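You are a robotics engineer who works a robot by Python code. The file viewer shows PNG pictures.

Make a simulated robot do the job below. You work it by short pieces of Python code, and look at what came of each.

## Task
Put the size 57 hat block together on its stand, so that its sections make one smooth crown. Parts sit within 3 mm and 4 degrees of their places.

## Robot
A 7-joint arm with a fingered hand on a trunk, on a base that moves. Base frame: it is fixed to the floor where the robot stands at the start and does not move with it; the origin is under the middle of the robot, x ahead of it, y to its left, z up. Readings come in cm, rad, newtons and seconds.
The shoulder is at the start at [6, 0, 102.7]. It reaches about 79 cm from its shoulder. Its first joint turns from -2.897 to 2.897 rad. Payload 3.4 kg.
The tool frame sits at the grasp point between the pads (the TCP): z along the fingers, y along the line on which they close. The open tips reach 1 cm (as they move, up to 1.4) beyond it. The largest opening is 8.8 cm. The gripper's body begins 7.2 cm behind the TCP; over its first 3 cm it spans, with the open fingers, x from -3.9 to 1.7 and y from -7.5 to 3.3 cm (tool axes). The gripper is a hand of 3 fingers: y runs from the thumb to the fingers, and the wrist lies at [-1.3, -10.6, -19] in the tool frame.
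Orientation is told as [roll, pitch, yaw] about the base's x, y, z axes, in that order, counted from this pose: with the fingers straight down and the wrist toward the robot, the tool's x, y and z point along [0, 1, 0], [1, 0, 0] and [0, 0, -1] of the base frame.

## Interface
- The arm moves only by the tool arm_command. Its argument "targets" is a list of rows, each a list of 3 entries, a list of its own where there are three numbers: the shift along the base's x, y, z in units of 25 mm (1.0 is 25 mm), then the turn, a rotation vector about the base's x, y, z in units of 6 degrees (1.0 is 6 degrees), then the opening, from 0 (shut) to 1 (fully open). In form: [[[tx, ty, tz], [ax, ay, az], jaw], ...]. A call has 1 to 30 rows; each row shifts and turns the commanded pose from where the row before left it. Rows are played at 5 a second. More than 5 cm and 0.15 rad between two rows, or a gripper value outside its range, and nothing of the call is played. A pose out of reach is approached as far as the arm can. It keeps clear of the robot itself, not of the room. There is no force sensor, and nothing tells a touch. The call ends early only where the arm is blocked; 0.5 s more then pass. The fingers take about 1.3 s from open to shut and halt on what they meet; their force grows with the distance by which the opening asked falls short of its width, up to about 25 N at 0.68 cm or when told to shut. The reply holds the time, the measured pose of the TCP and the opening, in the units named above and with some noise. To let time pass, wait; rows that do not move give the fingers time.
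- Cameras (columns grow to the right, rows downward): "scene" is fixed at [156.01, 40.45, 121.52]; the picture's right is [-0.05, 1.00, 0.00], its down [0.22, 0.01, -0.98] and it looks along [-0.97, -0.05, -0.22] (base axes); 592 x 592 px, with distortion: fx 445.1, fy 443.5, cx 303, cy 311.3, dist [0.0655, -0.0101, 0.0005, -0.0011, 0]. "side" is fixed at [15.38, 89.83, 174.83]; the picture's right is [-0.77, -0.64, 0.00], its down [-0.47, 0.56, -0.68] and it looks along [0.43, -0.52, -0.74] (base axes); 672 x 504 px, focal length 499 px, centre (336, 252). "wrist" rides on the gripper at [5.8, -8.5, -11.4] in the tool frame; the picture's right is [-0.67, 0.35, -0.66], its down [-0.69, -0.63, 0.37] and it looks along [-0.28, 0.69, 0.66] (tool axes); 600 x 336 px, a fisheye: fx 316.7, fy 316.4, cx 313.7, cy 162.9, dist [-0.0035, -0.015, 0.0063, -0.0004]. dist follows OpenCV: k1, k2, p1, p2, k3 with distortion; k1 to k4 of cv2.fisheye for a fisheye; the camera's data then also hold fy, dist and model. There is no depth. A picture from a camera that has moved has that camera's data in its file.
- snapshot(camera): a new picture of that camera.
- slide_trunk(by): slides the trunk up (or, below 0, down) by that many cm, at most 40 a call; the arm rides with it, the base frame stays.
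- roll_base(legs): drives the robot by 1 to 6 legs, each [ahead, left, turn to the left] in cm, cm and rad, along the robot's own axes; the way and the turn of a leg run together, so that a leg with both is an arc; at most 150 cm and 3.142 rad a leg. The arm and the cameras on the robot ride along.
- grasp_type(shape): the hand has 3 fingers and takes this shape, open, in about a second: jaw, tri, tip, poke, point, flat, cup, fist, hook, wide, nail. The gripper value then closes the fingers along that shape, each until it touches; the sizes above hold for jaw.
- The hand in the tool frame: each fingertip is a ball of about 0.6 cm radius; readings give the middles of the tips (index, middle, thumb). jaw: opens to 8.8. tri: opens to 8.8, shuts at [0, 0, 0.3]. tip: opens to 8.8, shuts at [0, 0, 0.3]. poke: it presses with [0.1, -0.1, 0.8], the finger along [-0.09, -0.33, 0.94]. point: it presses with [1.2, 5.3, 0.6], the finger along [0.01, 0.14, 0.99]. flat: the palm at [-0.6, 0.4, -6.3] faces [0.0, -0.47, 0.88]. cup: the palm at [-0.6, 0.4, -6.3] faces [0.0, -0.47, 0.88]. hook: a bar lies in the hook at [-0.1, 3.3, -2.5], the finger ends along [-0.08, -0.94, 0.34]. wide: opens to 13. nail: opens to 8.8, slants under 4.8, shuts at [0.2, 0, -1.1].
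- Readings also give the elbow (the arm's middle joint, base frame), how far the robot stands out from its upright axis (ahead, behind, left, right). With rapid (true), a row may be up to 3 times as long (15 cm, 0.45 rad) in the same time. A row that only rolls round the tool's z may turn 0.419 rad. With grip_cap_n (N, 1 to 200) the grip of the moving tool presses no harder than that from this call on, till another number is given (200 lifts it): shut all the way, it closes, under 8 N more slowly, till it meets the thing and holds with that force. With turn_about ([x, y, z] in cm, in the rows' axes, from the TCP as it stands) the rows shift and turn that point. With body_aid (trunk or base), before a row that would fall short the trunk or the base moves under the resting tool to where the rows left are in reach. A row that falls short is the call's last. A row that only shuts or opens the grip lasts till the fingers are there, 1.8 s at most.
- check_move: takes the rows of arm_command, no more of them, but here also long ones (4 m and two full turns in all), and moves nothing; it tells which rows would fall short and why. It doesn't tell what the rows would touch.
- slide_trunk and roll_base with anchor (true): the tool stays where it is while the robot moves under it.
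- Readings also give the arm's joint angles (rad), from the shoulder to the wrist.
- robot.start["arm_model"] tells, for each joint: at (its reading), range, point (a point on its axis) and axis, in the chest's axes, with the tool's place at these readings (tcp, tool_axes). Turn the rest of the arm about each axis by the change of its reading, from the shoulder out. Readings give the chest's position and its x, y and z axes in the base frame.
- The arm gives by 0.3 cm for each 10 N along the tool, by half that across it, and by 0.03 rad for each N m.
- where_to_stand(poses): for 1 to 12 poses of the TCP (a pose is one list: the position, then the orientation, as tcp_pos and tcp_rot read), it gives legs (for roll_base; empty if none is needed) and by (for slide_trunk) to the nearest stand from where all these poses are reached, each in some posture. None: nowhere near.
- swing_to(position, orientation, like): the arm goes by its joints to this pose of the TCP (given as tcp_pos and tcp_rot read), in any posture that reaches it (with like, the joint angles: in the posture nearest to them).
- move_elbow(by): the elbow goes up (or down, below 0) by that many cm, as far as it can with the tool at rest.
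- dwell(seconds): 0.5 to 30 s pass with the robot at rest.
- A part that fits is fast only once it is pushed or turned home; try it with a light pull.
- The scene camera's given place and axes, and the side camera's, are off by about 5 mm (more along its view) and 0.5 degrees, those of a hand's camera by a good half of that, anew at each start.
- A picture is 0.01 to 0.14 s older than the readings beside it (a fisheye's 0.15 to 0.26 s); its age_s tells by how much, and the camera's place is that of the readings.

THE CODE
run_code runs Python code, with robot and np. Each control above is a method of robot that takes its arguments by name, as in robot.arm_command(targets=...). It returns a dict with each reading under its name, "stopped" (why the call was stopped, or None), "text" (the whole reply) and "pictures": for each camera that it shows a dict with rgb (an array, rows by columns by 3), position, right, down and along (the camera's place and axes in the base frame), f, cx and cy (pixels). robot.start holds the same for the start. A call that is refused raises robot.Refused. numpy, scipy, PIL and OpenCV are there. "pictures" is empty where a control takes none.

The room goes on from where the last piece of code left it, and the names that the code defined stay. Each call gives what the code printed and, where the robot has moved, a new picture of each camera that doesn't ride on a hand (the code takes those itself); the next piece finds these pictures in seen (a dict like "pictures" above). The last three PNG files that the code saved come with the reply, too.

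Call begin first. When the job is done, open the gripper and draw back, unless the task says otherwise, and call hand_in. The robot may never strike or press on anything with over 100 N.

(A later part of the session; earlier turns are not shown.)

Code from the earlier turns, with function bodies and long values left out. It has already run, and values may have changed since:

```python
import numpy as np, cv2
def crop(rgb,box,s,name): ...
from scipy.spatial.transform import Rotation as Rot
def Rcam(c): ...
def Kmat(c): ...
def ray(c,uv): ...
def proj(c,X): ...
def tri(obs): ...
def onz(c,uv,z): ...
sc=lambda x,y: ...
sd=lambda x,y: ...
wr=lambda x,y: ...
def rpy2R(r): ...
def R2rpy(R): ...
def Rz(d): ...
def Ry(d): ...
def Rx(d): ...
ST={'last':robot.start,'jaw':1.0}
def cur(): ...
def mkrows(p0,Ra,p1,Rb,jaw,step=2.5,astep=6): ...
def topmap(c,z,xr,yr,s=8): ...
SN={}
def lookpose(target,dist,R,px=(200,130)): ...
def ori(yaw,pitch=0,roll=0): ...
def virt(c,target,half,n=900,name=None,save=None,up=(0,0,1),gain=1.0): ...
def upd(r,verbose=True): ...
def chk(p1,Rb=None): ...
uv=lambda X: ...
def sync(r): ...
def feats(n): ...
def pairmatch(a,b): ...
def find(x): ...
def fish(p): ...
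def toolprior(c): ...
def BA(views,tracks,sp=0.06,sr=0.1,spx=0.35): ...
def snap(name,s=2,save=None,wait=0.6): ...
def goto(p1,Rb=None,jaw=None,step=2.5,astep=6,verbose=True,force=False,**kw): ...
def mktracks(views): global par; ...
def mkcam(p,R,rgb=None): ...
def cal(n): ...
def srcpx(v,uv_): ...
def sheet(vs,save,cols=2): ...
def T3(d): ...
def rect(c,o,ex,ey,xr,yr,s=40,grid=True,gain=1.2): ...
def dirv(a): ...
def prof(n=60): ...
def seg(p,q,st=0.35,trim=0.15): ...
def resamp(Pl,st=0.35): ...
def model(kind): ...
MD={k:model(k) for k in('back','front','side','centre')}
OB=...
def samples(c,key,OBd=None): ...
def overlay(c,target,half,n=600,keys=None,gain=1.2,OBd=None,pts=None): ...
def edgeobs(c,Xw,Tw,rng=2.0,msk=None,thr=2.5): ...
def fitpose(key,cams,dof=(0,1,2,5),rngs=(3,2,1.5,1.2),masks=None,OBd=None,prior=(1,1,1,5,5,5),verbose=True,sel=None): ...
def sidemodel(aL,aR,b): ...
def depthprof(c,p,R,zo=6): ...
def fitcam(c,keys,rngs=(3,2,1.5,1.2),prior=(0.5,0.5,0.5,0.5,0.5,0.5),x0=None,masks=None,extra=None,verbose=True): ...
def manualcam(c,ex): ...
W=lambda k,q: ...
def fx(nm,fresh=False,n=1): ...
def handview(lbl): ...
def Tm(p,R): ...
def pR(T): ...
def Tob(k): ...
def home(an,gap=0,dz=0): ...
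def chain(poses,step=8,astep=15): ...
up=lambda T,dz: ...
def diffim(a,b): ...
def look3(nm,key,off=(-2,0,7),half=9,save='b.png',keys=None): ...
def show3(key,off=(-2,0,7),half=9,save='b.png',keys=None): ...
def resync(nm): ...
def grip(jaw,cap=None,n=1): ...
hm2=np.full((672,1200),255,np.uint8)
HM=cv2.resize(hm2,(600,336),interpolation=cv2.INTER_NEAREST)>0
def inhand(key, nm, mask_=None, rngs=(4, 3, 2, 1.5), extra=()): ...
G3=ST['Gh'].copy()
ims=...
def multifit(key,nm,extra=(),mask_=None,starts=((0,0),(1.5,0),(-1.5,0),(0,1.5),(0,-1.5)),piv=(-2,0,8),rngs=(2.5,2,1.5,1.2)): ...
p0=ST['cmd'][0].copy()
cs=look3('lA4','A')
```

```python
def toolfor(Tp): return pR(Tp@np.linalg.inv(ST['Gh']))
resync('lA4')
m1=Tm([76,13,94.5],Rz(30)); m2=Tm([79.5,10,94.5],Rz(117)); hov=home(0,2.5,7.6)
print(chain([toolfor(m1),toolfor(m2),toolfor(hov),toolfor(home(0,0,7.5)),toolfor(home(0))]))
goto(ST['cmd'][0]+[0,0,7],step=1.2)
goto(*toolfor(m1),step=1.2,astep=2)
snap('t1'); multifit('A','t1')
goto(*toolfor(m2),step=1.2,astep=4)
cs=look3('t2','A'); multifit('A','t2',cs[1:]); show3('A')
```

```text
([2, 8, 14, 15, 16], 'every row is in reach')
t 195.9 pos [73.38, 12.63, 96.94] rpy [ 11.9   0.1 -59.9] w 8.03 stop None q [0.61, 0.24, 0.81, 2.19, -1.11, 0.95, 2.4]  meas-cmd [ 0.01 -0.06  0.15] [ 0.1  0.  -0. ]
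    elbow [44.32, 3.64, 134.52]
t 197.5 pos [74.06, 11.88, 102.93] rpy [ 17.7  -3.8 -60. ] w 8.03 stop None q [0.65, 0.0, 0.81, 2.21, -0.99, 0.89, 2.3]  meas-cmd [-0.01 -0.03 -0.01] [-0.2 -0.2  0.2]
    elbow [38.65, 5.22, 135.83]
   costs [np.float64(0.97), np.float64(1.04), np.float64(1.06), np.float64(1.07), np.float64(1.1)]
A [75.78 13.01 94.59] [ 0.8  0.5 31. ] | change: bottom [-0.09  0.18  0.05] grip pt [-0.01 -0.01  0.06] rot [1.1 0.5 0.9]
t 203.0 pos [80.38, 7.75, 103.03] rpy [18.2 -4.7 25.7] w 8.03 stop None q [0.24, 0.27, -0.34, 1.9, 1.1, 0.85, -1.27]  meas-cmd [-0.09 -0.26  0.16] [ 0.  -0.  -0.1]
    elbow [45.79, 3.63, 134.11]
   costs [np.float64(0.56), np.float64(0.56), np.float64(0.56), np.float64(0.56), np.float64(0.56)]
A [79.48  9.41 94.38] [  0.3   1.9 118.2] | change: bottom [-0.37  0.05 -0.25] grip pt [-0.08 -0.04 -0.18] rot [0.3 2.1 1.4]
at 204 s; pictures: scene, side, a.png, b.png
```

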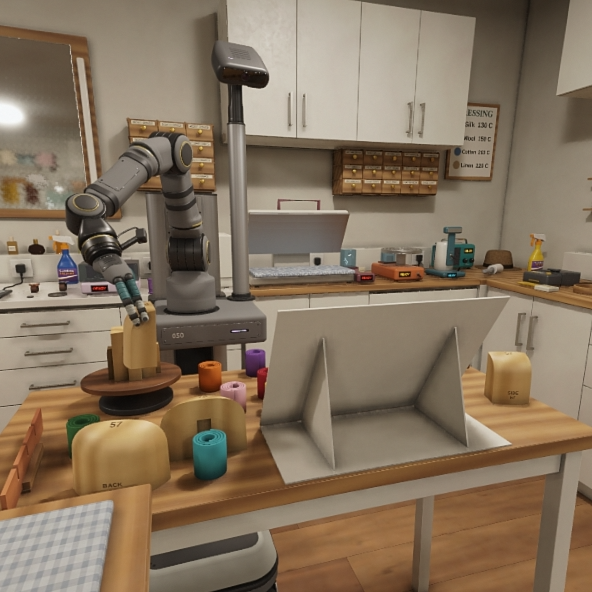

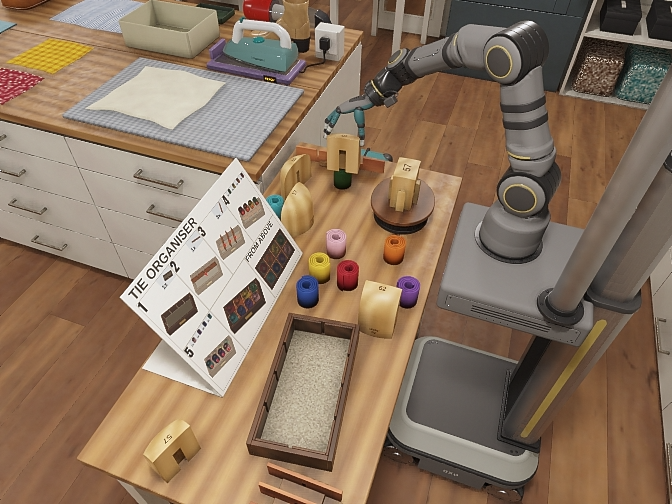

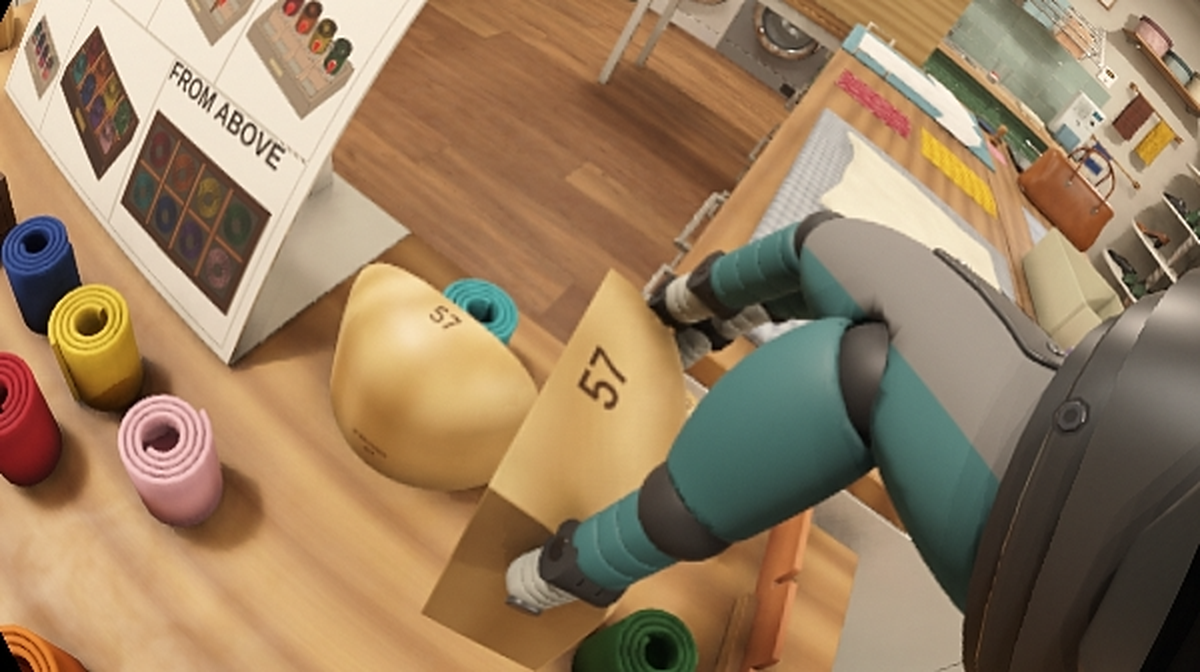

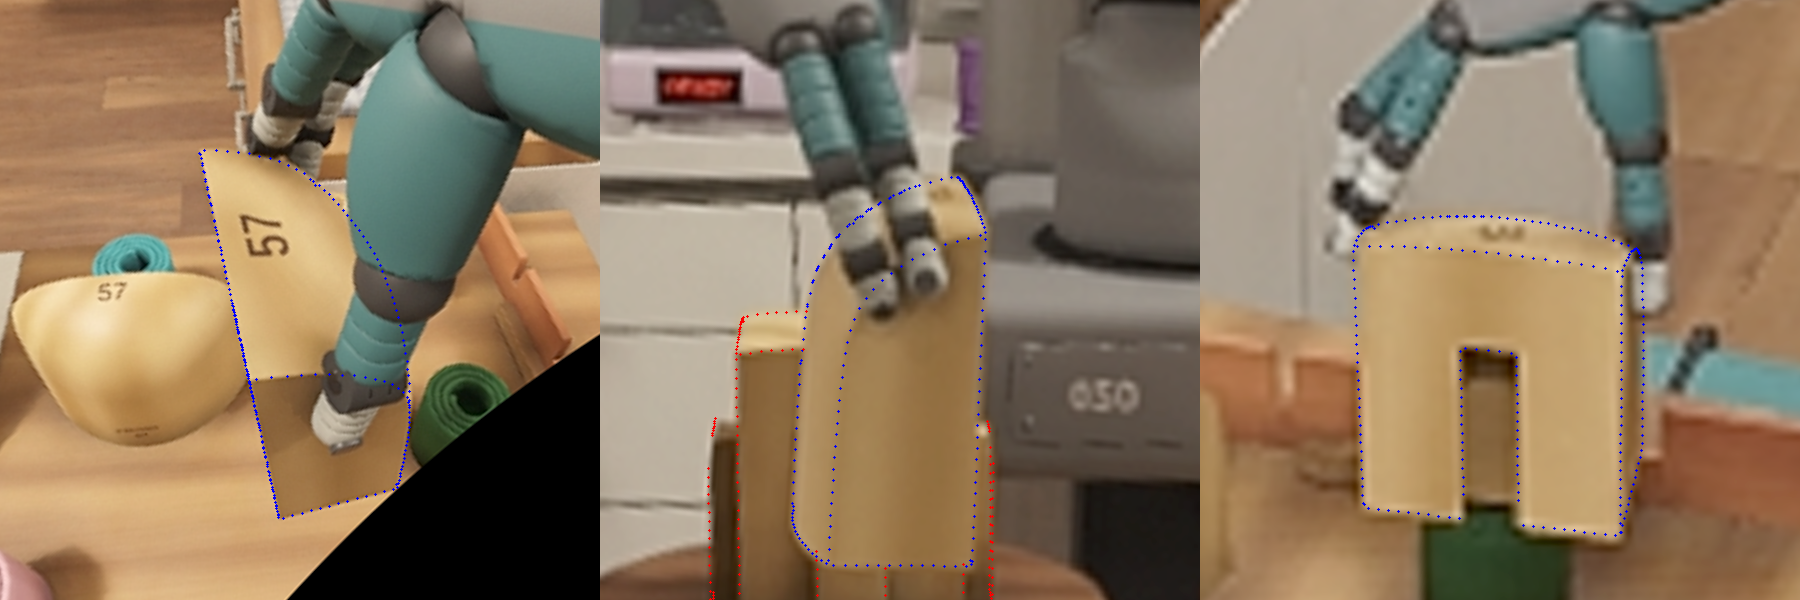

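```python
resync('t2')
hov=home(0,1.5,7.5)
goto(*toolfor(home(0,3.5,7.8)),step=1.2,astep=4)
goto(*toolfor(hov),step=1)
cs=look3('h1','A'); multifit('A','h1',cs[1:]); show3('A',off=(0,0,3),half=10)
def err(key,Tdes):
    d=np.linalg.inv(Tdes)@Tob(key); print('   rel to target: bottom',d[:3,3].round(2),'rot',np.degrees(Rot.from_matrix(d[:3,:3]).as_rotvec()).round(1)); return d
err('A',home(0))
def tipsin(): Gi=np.linalg.inv(ST['Gh']); print('   tips in piece',(np.array(ST['last']['fingertips'])@Gi[:3,:3].T+Gi[:3,3]).round(2).tolist())
tipsin()
```

```text
t 209.0 pos [73.88, 3.3, 102.56] rpy [ 20.2  -4.9 111.2] w 8.07 stop None q [0.39, 0.76, -0.22, 1.18, 0.57, 1.92, -2.09]  meas-cmd [-0.06  0.12 -0.06] [-0. -0.  0.]
    elbow [55.95, 2.1, 126.23]
t 210.0 pos [72.12, 2.46, 102.23] rpy [ 20.2  -4.9 111.2] w 8.07 stop None q [0.39, 0.69, -0.23, 1.3, 0.54, 1.88, -2.14]  meas-cmd [ 0.01  0.09 -0.09] [-0. -0.  0.]
    elbow [54.6, 1.81, 127.75]
   costs [np.float64(0.69), np.float64(0.73), np.float64(0.74), np.float64(0.74), np.float64(0.76)]
A [70.74  1.71 93.41] [   1.1    3.3 -156.1] | change: bottom [-0.54  0.15 -0.27] grip pt [-0.08  0.   -0.17] rot [ 1.   3.2 -0.1]
   rel to target: bottom [-2.13  0.14  7.14] rot [1.1 3.3 0. ]
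   tips in piece [[-1.77, -4.46, 9.03], [-3.02, -4.29, 8.39], [-1.9, 4.47, 7.96]]
at 211 s; pictures: scene, side, a.png, b.png
```

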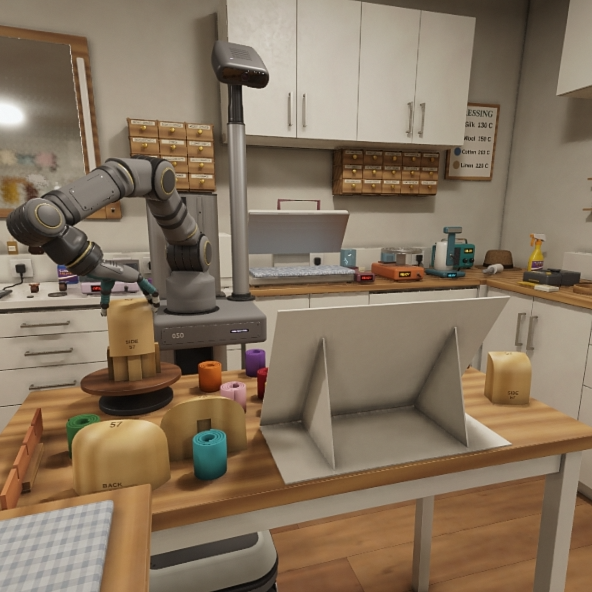

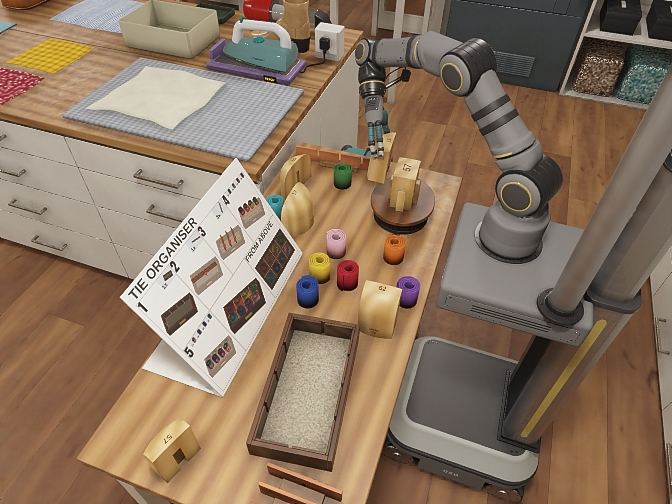

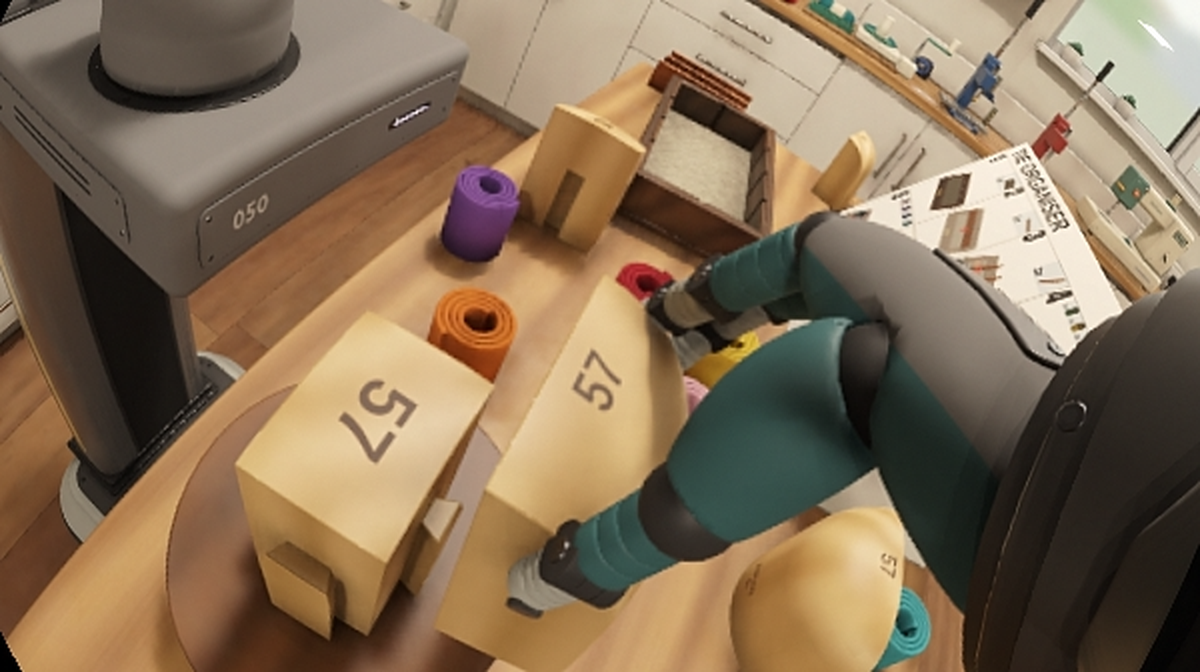

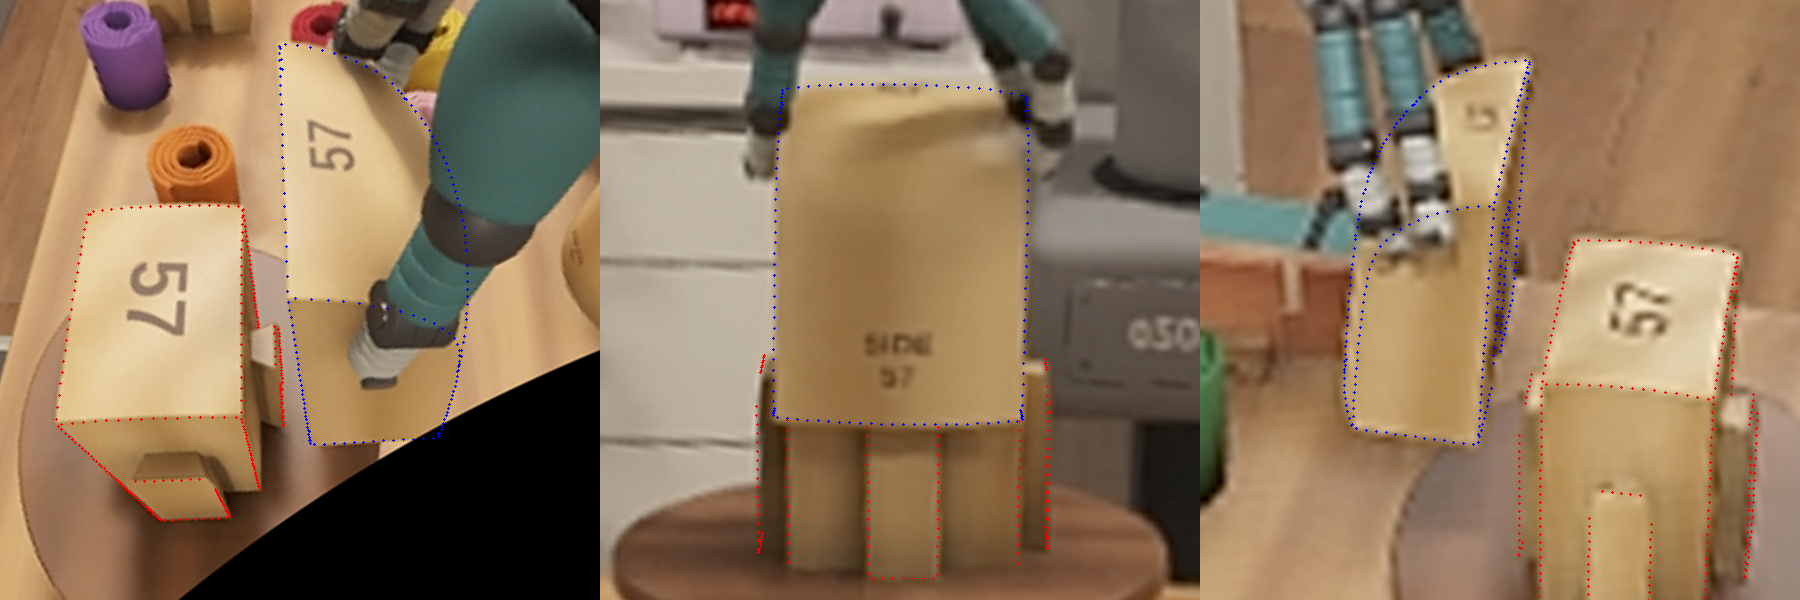

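```python
def path(poses,jaw=None,check=True,**kw):
    # poses: (p,R,n rows), played in one call
    p0,Ra=ST['cmd']; rows=[]
    if jaw is not None: ST['jaw']=jaw
    for p1,Rb,n in poses:
        dp=np.array(p1,float)-p0; rv=Rot.from_matrix(Rb@Ra.T).as_rotvec()
        rows+=[[(dp/n/2.5).tolist(),(np.degrees(rv)/n/6).tolist(),ST['jaw']]]*n; p0,Ra=np.array(p1,float),Rb
    if check:
        t=robot.check_move(targets=rows)['text']
        if not t.startswith('every row'): raise RuntimeError(t)
    r=robot.arm_command(targets=rows,**kw); ST['cmd']=(p0,Ra); upd(r)
    extra=[l for l in r['text'].split('\n') if l.split(':')[0] not in r]
    if extra: print('    >>',extra)
    if r['stopped'] or 'out of reach' in r['text']: ST['cmd']=cur(); print('SHORT')
    return r
resync('h1')
path([(*toolfor(home(0,0.3,7.35)@Tm([0,0,0],Ry(1))),3),(*toolfor(home(0,-0.05,7.25)@Tm([0,0,0],Ry(0.5))),2),(*toolfor(home(0,-0.05,4.8)),6)])
snap('h2',2,'a.png',wait=0); cs=[cal('h2'),fx('scene',True),fx('side',True)]; ST['cams']=cs
OB['A'][1],OB['A'][2]=pR(Tm(*cs[0]['tool'])@ST['Gh']); show3('A',off=(0,0,4),half=10); print(ST['last']['fingertips'])
```

```text
t 213.1 pos [70.57, 1.87, 99.81] rpy [ 23.5  -6.  110.9] w 8.07 stop None q [0.41, 0.72, -0.22, 1.36, 0.52, 1.85, -2.16]  meas-cmd [-0.09  0.15  0.02] [ 0.2  0.1 -0.1]
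[[0.47, 4.54, 0.36], [-0.94, 4.37, 0.43], [-0.14, -4.44, 0.28]]
at 213 s; pictures: scene, side, a.png, b.png
```

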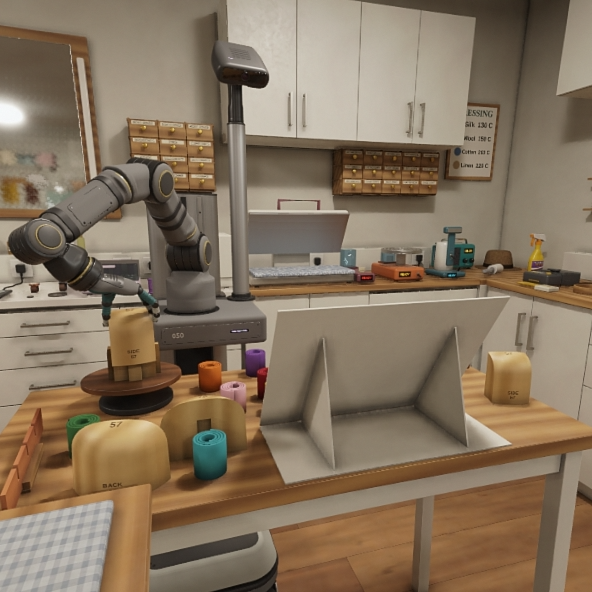

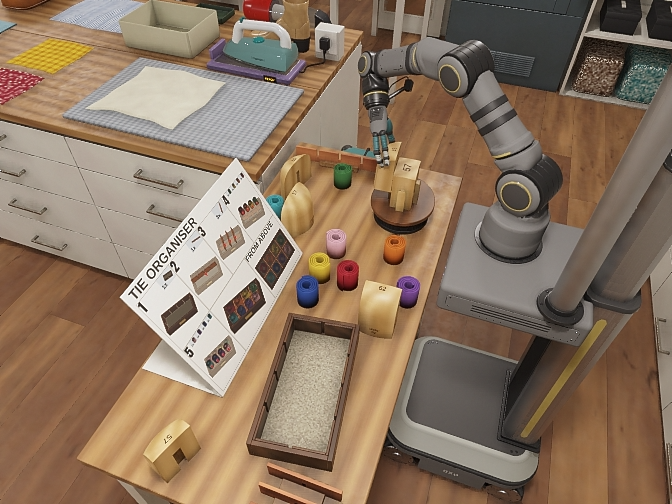

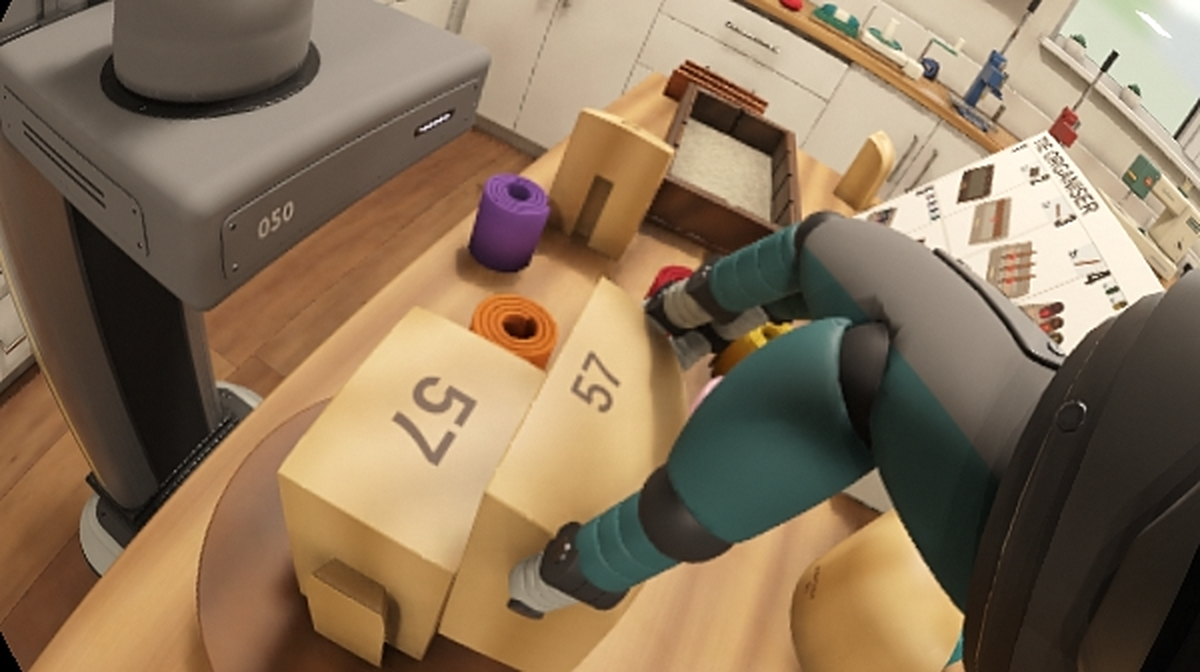

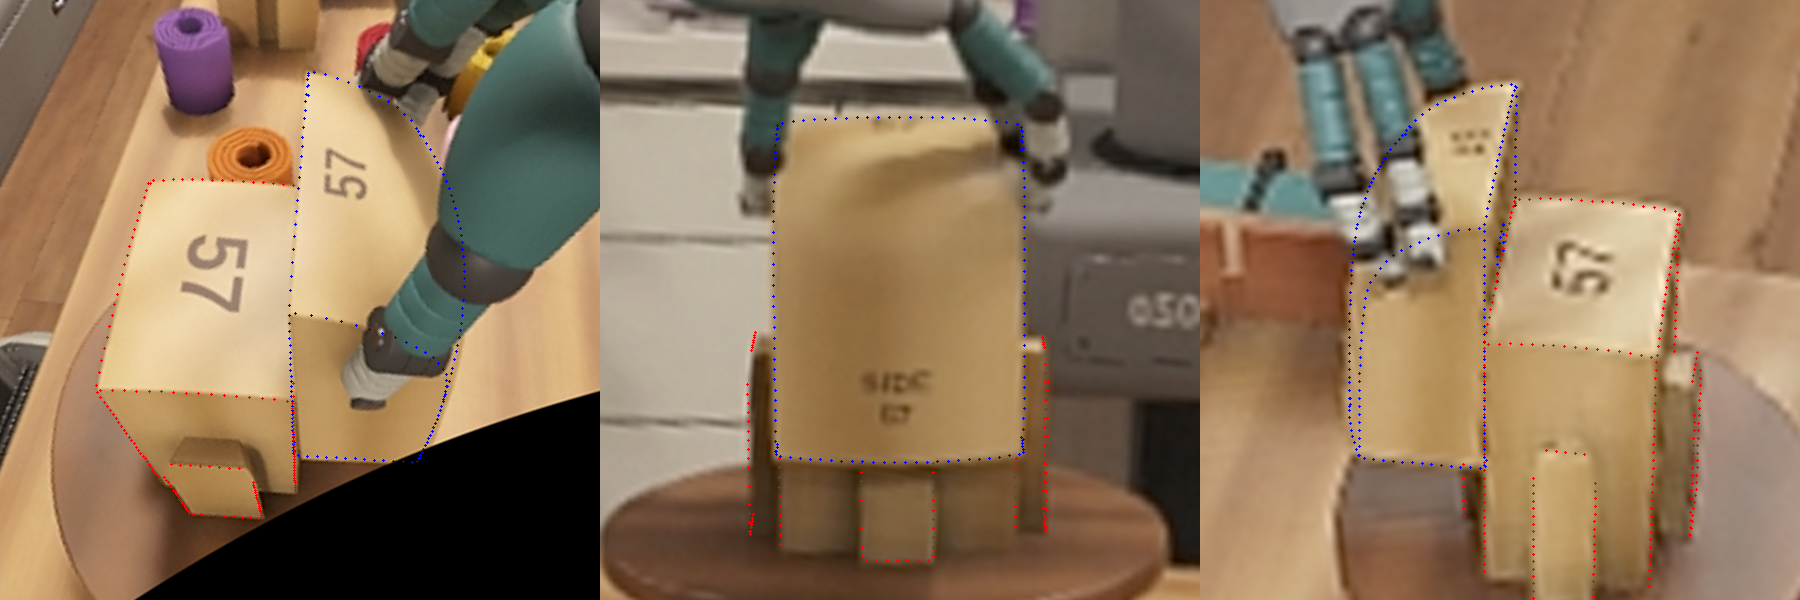

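```python
path([(*toolfor(home(0,-0.02,1.0)),5),(*toolfor(home(0,-0.02,-0.15)),4)])
snap('h3',2,'a.png',wait=0.5); cs=[cal('h3'),fx('scene',True),fx('side',True)]; ST['cams']=cs
OB['A'][1],OB['A'][2]=pR(home(0)); show3('A',off=(0,0,4),half=10); print(ST['last']['fingertips'])
```

```text
t 215.2 pos [70.61, 1.93, 94.86] rpy [ 23.7  -6.  110.9] w 8.06 stop None q [0.39, 0.82, -0.24, 1.37, 0.54, 1.76, -2.22]  meas-cmd [-0.08  0.2   0.02] [0.2 0.2 0. ]
[[0.47, 4.54, 0.36], [-0.81, 4.34, 0.51], [-0.14, -4.44, 0.28]]
at 216 s; pictures: scene, side, a.png, b.png
```

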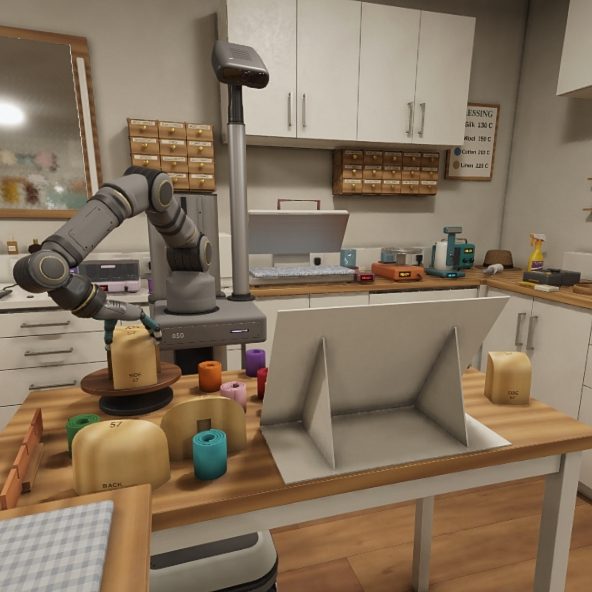

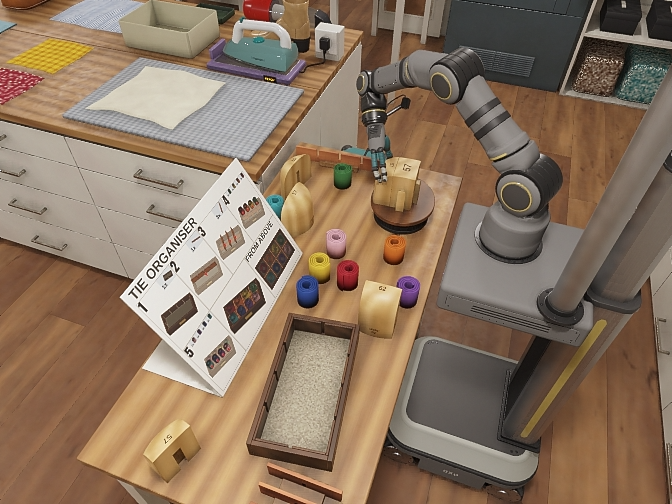

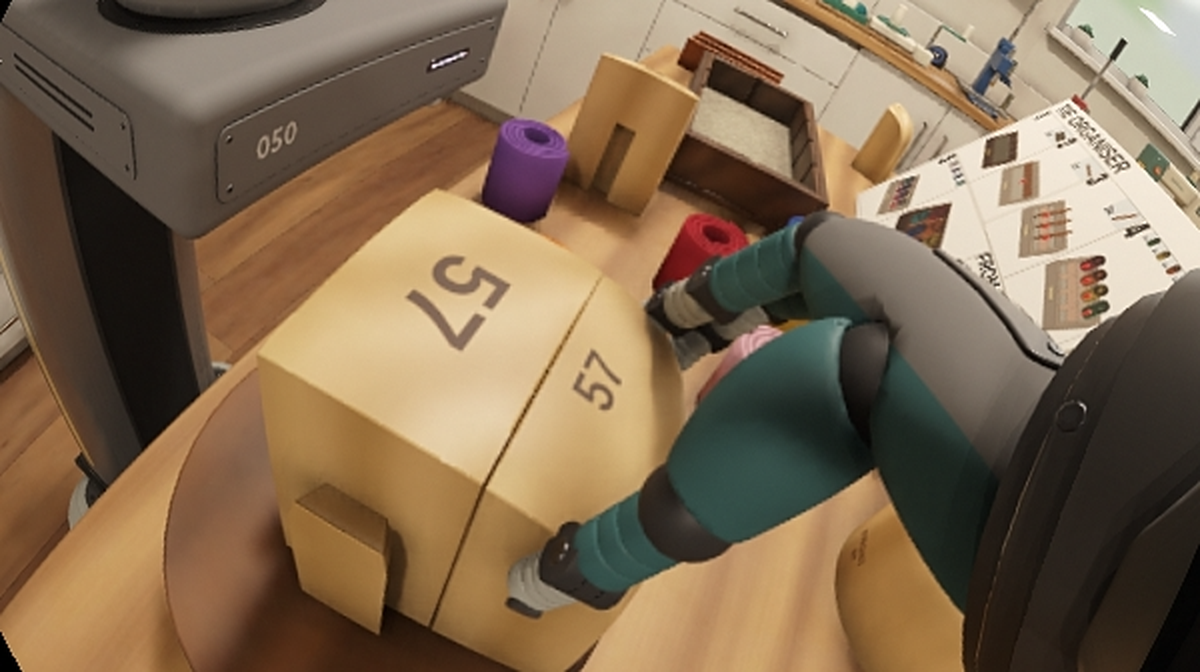

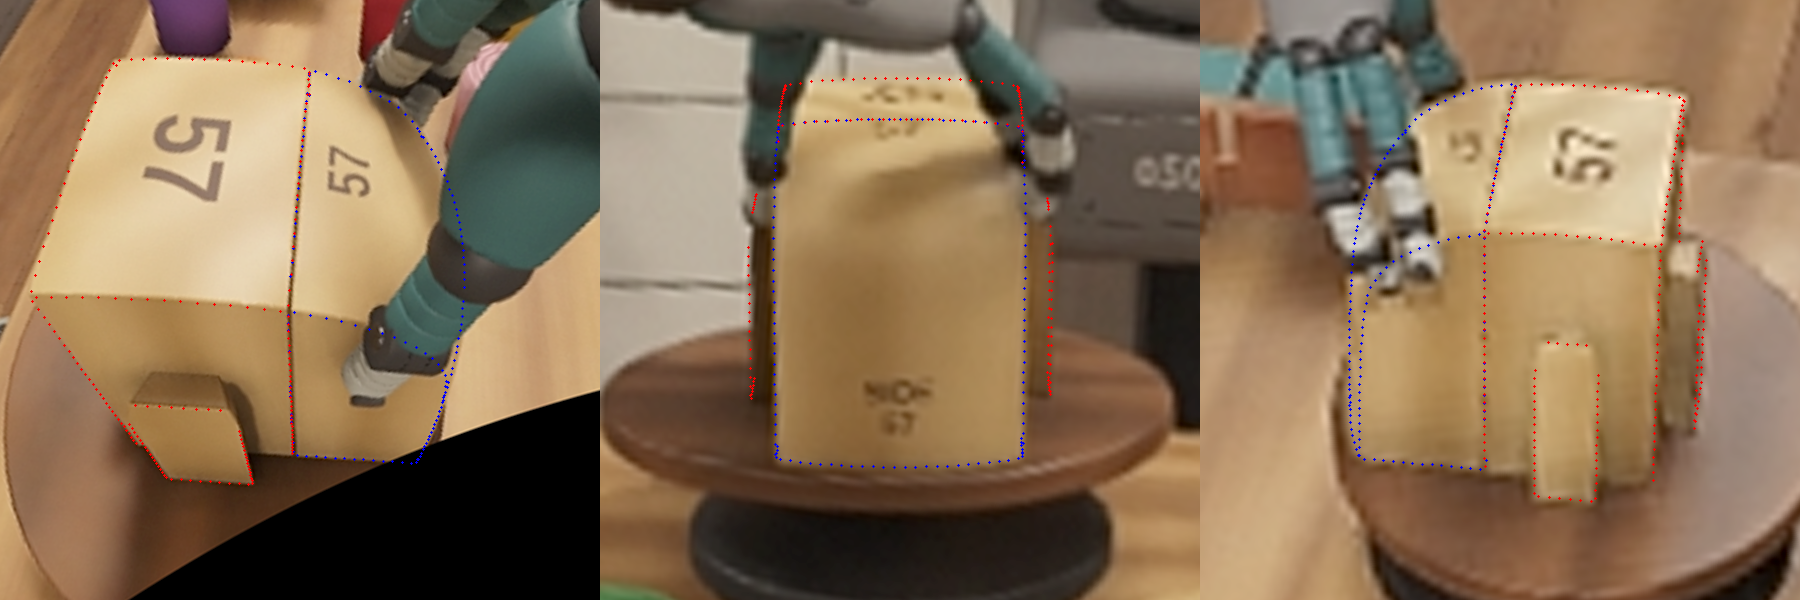

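```python
grip(0.8,None,2)
p,R=ST['cmd']; goto(p+[0,0,4]+dirv(24)*0.8,step=1); goto(p+[0,0,10]+dirv(24)*1.5)
goto([70,8,108],ori(60,10)); snap('rA',2,'a.png')
OBt={k:list(v) for k,v in OB.items()}; fitpose('C',[cal('rA'),fx('scene',True),fx('side',True)],OBd=OBt); fitpose('A',[cal('rA'),fx('scene',True),fx('side',True)],dof=range(6),OBd=OBt); print(OB['A'][1],OB['C'][1])
cd=fx('side'); b1=onz(cd,(120+380/8-.5,400+665/8-.5),80.1); b2=onz(cd,(120+650/8-.5,400+386/8-.5),80.1); print(b1,b2,np.linalg.norm(b1-b2))
d=b2-b1; OB['S']=['side',(b1+b2)/2,Rz(np.degrees(np.arctan2(d[1],d[0]))-90)]; print(OB['S'][1],np.degrees(np.arctan2(d[1],d[0]))-90,uv(OB['S'][1]))
```

```text
t 217.4 pos [70.67, 1.75, 94.8] rpy [ 23.5  -6.  110.9] w 9.93 stop None q [0.39, 0.82, -0.24, 1.38, 0.54, 1.76, -2.22]  meas-cmd [-0.02  0.02 -0.04] [ 0.2  0.  -0.1]
   tips [[0.46, 5.7, -0.09], [-1.0, 5.79, -0.1], [0.02, -5.84, -0.32]]
t 218.9 pos [71.33, 2.22, 98.79] rpy [ 23.5  -6.  110.9] w 9.93 stop None q [0.39, 0.76, -0.23, 1.32, 0.53, 1.85, -2.16]  meas-cmd [-0.09  0.16 -0.05] [ 0.2  0.  -0.1]
    elbow [56.05, 1.81, 126.28]
t 220.1 pos [71.96, 2.5, 104.77] rpy [ 23.5  -6.  110.9] w 9.93 stop None q [0.4, 0.7, -0.22, 1.22, 0.55, 1.98, -2.07]  meas-cmd [-0.1   0.16 -0.07] [ 0.2  0.  -0.1]
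    elbow [54.61, 1.86, 127.61]
t 223.1 pos [70.08, 8.13, 108.08] rpy [-0.2  9.5 59.9] w 9.93 stop None q [0.16, -0.07, -0.25, 1.99, 0.48, 1.05, -1.32]  meas-cmd [0.08 0.13 0.08] [ 0.3 -0.4 -0. ]
    elbow [37.37, 2.75, 135.97]
C [66.19 -0.17 86.3 ] rpy [ 0.   0.  23.9] n [136, 156, 244] med px 0.11 sd [0.01 0.01 0.02 0.15]
A [69.08  1.08 86.23] rpy [  -0.17    1.92 -155.55] n [89, 128, 178] med px 0.14 sd [0.02 0.01 0.02 0.11 0.16 0.18]
[68.73984337  0.97293031 86.27      ] [66.17933868 -0.16012562 86.27      ]
[57.61 85.02 80.1 ] [57.89 77.04 80.1 ] 7.984910769695541
[57.75 81.03 80.1 ] -177.99044618697883 (np.float64(82.0), np.float64(56.3), np.float64(80.1))
at 224 s; pictures: scene, side, a.png
```

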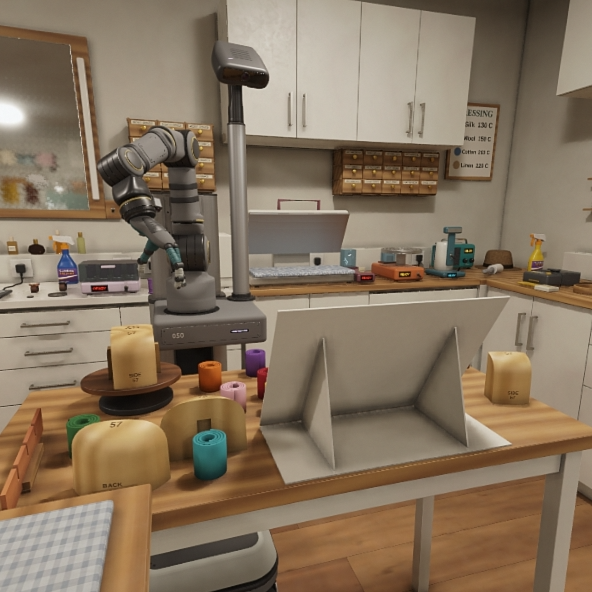

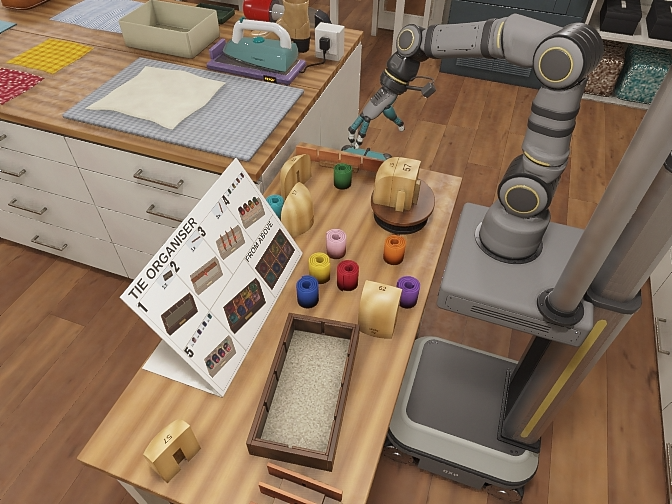

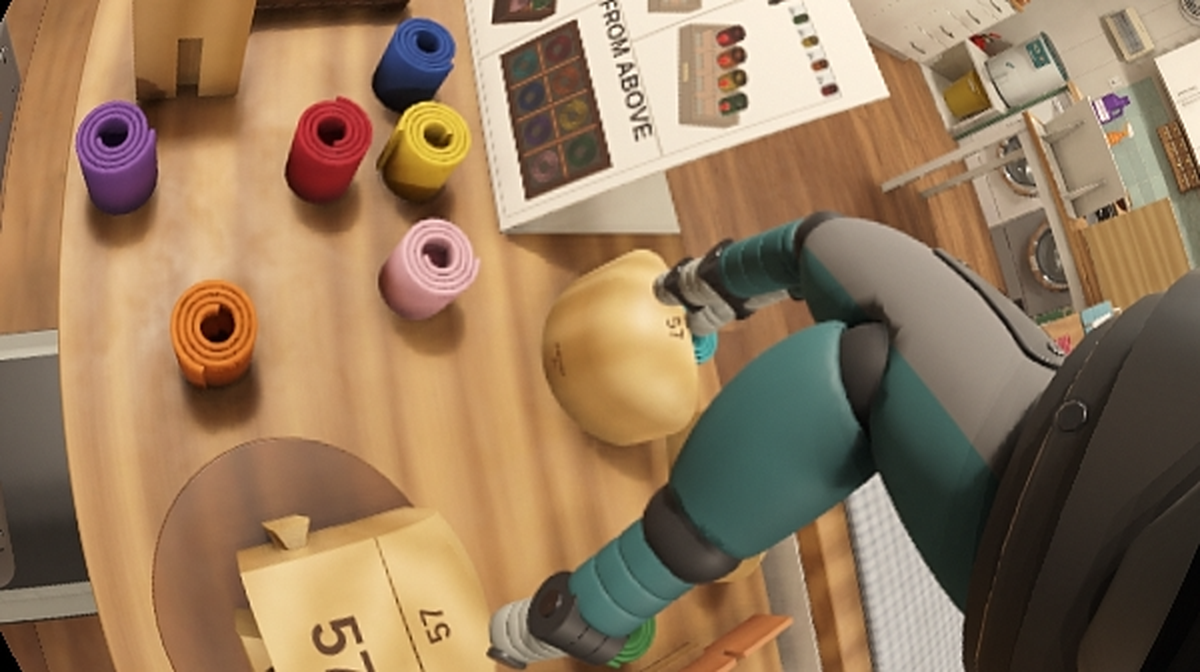

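```python
OB['A'][1],OB['A'][2]=pR(home(0))
MD['sideM']=sidemodel(8.9,9.8,7.9)
sync(robot.roll_base(legs=[[0,36,0]]))
Sc=W('S',[-2.2,0,5])
goto([50,66,108],ori(30,10))
for nm,yaw,pitch,dist in(('b1',0,5,30),('b2',50,0,29),('b3',20,28,29)):
    R=ori(yaw,pitch); q=lookpose(Sc,dist,R,px=(200,130))
    try: goto(q,R); snap(nm)
    except RuntimeError as e: print(nm,q,str(e)[:300])
sheet([overlay(cal(n),Sc,8,600,['S']) for n in('b1','b2','b3') if n in SN],'a.png',3)
```

```text
t 226.1 pos [57.93, 41.42, 108.06] rpy [ 0.1 10.  59.9] w 9.93 stop None q [0.17, -0.07, -0.25, 1.99, 0.47, 1.05, -1.32]  meas-cmd [0. 0. 0.] [0. 0. 0.]
    elbow [25.2, 36.63, 135.98] [17.56, 34.95, 0.345] [-57.1, 1.9]
t 228.8 pos [49.97, 66.17, 107.89] rpy [ 0.1  9.9 30. ] w 9.93 stop None q [-0.01, -0.07, 0.48, 1.99, -0.16, 0.78, 0.41]  meas-cmd [-0.03  0.17 -0.11] [ 0.1 -0.  -0.1]
    elbow [24.06, 38.81, 135.92]
t 230.5 pos [51.98, 74.07, 98.71] rpy [0.1 4.8 0. ] w 9.93 stop None q [-0.33, 0.42, 0.47, 1.77, -0.9, 0.92, 1.63]  meas-cmd [ 0.11 -0.02 -0.14] [ 0.1 -0.2 -0. ]
    elbow [33.1, 46.31, 132.52]
t 233.4 pos [59.72, 70.04, 97.07] rpy [-0.1 -0.2 49.8] w 9.93 stop None q [0.38, 0.49, 0.82, 1.89, -0.67, 0.31, 0.33]  meas-cmd [-0.01  0.05 -0.21] [ 0.1 -0.2 -0.2]
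    elbow [37.69, 39.07, 131.91]
t 236.0 pos [60.49, 73.79, 99.72] rpy [ 0.  28.  19.7] w 9.93 stop None q [-0.05, 0.85, 0.68, 1.09, -0.6, 1.24, 0.69]  meas-cmd [-0.04 -0.1  -0.2 ] [ 0.  -0.  -0.3]
    elbow [42.26, 47.36, 125.17]
at 237 s; pictures: scene, side, a.png
```

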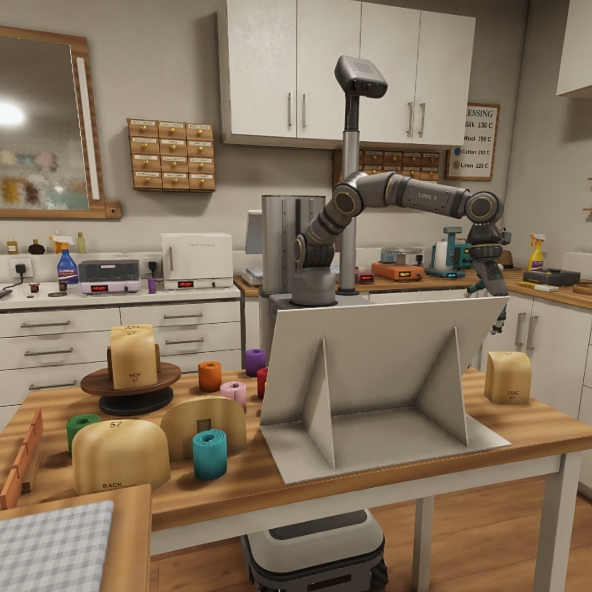

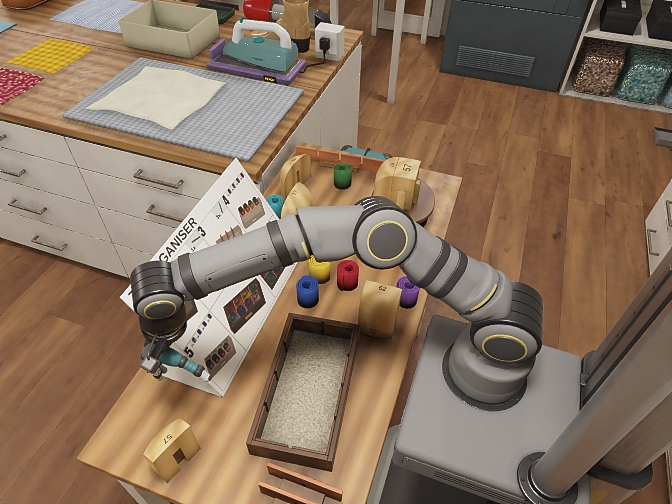

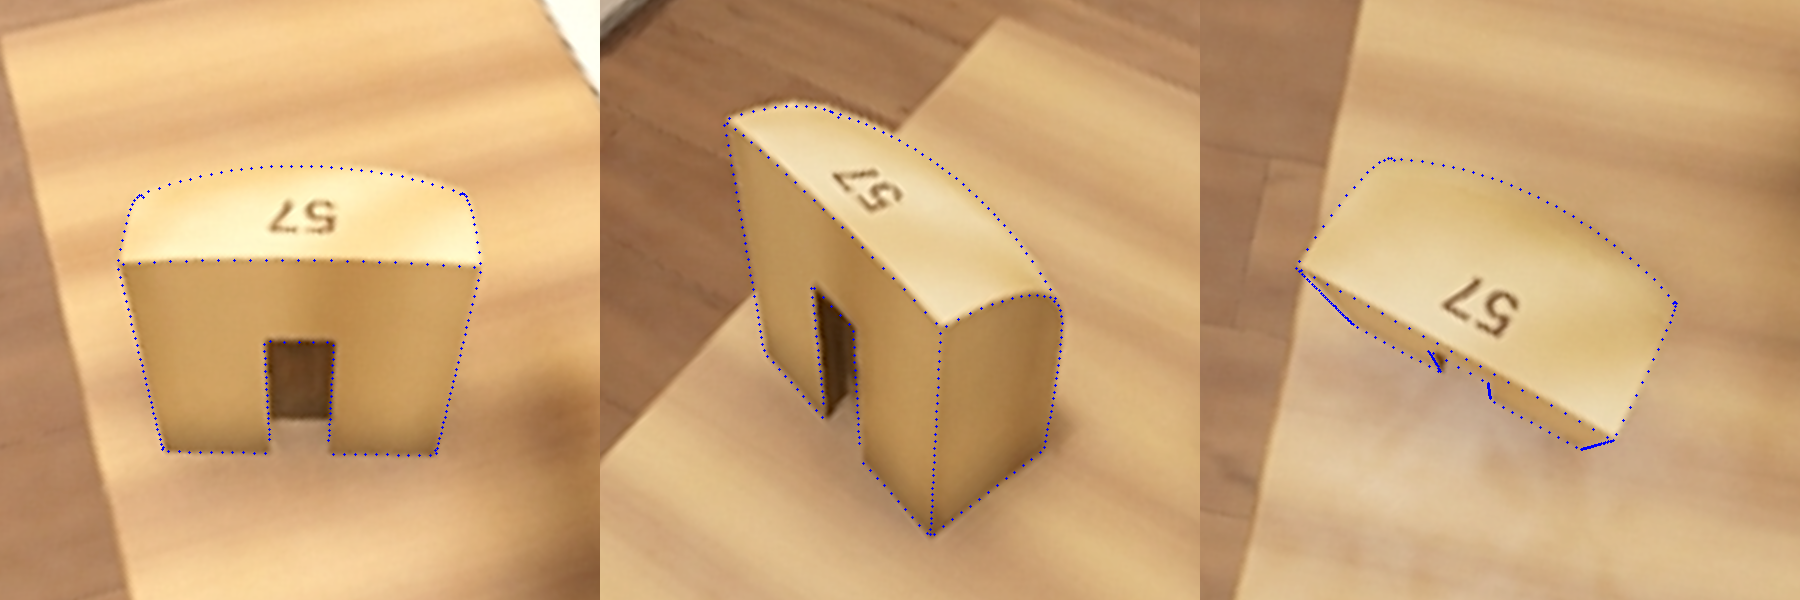

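```python
cb=[cal(n) for n in('b1','b2','b3')]
MD['sideS']=sidemodel(9.3,9.3,7.9)
for kd in('side','sideM','sideS'):
    OBt={k:list(v) for k,v in OB.items()}; OBt['S'][0]=kd
    print(kd,[round(fitpose('S',[c],OBd=OBt,rngs=(2,1.5,1.5),verbose=False),3) for c in cb])
OB['S'][0]='sideM'; fitpose('S',cb)
print(depthprof(cal('b3'),OB['S'][1],OB['S'][2]))
Gs=Tm([-2.0,0,8.05],Ry(-8)@ori(-90))
Tg=Tob('S')@Gs
w1=Tm([55,72,95],Rz(170))@Gs; w2=Tm([57,45,95],Rz(100))@Gs; w3=Tm([56,15,95],Rz(40))@Gs
print(chain([pR(up(Tg,9)),pR(Tg),pR(up(Tg,15)),pR(w1),pR(w2),pR(w3),pR(home(180,3,7.5)@Gs),pR(home(180,0,7.5)@Gs),pR(home(180)@Gs)],step=12,astep=25))
```

```text
side [np.float64(0.55), np.float64(0.681), np.float64(0.304)]
sideM [np.float64(0.688), np.float64(0.633), np.float64(0.34)]
sideS [np.float64(0.588), np.float64(0.535), np.float64(0.312)]
S [57.82 81.   80.08] rpy [   0.      0.   -177.85] n [216, 269, 227] med px 0.17 sd [0.   0.   0.01 0.07]
[4.31 4.44 4.49 4.9  4.63 4.38 4.21]
([4, 5, 7, 8, 11, 14, 16, 17, 18], 'every row is in reach')
at 237 s; pictures: scene, side
```

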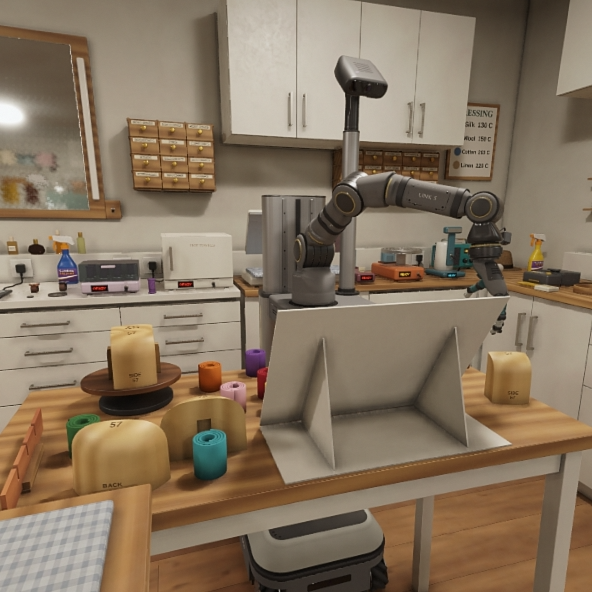

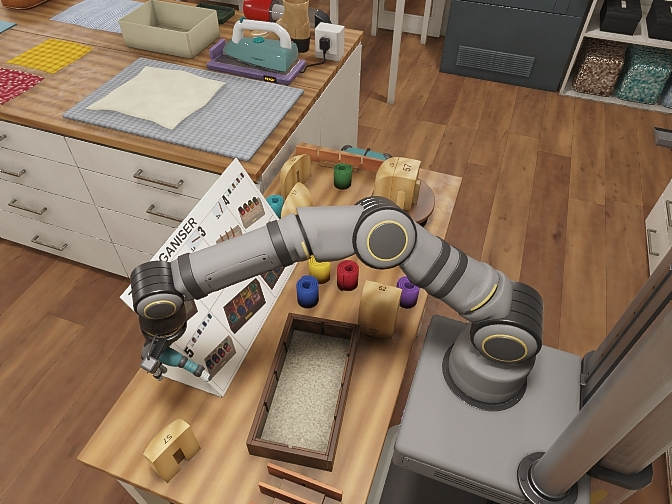

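```python
OB['S'][0]='sideS'; fitpose('S',cb); Tg=Tob('S')@Gs
goto(*pR(up(Tg,11)))
goto(*pR(up(Tg,3.5)))
look3('pS','S',keys=['S']);
```

```text
S [57.8  81.01 80.12] rpy [   0.    0. -178.] n [221, 274, 231] med px 0.17 sd [0.   0.   0.01 0.07]
t 239.7 pos [59.89, 81.05, 99.08] rpy [ 8.   0.  91.9] w 9.93 stop None q [0.17, 1.15, 1.15, 1.03, -0.49, 0.99, -0.65]  meas-cmd [ 0.09 -0.03 -0.09] [ 0.  -0.  -0.1]
    elbow [46.95, 44.34, 119.26]
t 241.6 pos [59.84, 81.11, 91.7] rpy [ 8.1 -0.2 91.7] w 9.93 stop None q [0.18, 1.27, 1.12, 1.09, -0.56, 0.86, -0.68]  meas-cmd [0.04 0.03 0.03] [ 0.2  0.1 -0.3]
    elbow [47.99, 44.21, 116.41]
at 242 s; pictures: scene, side, a.png, b.png
```

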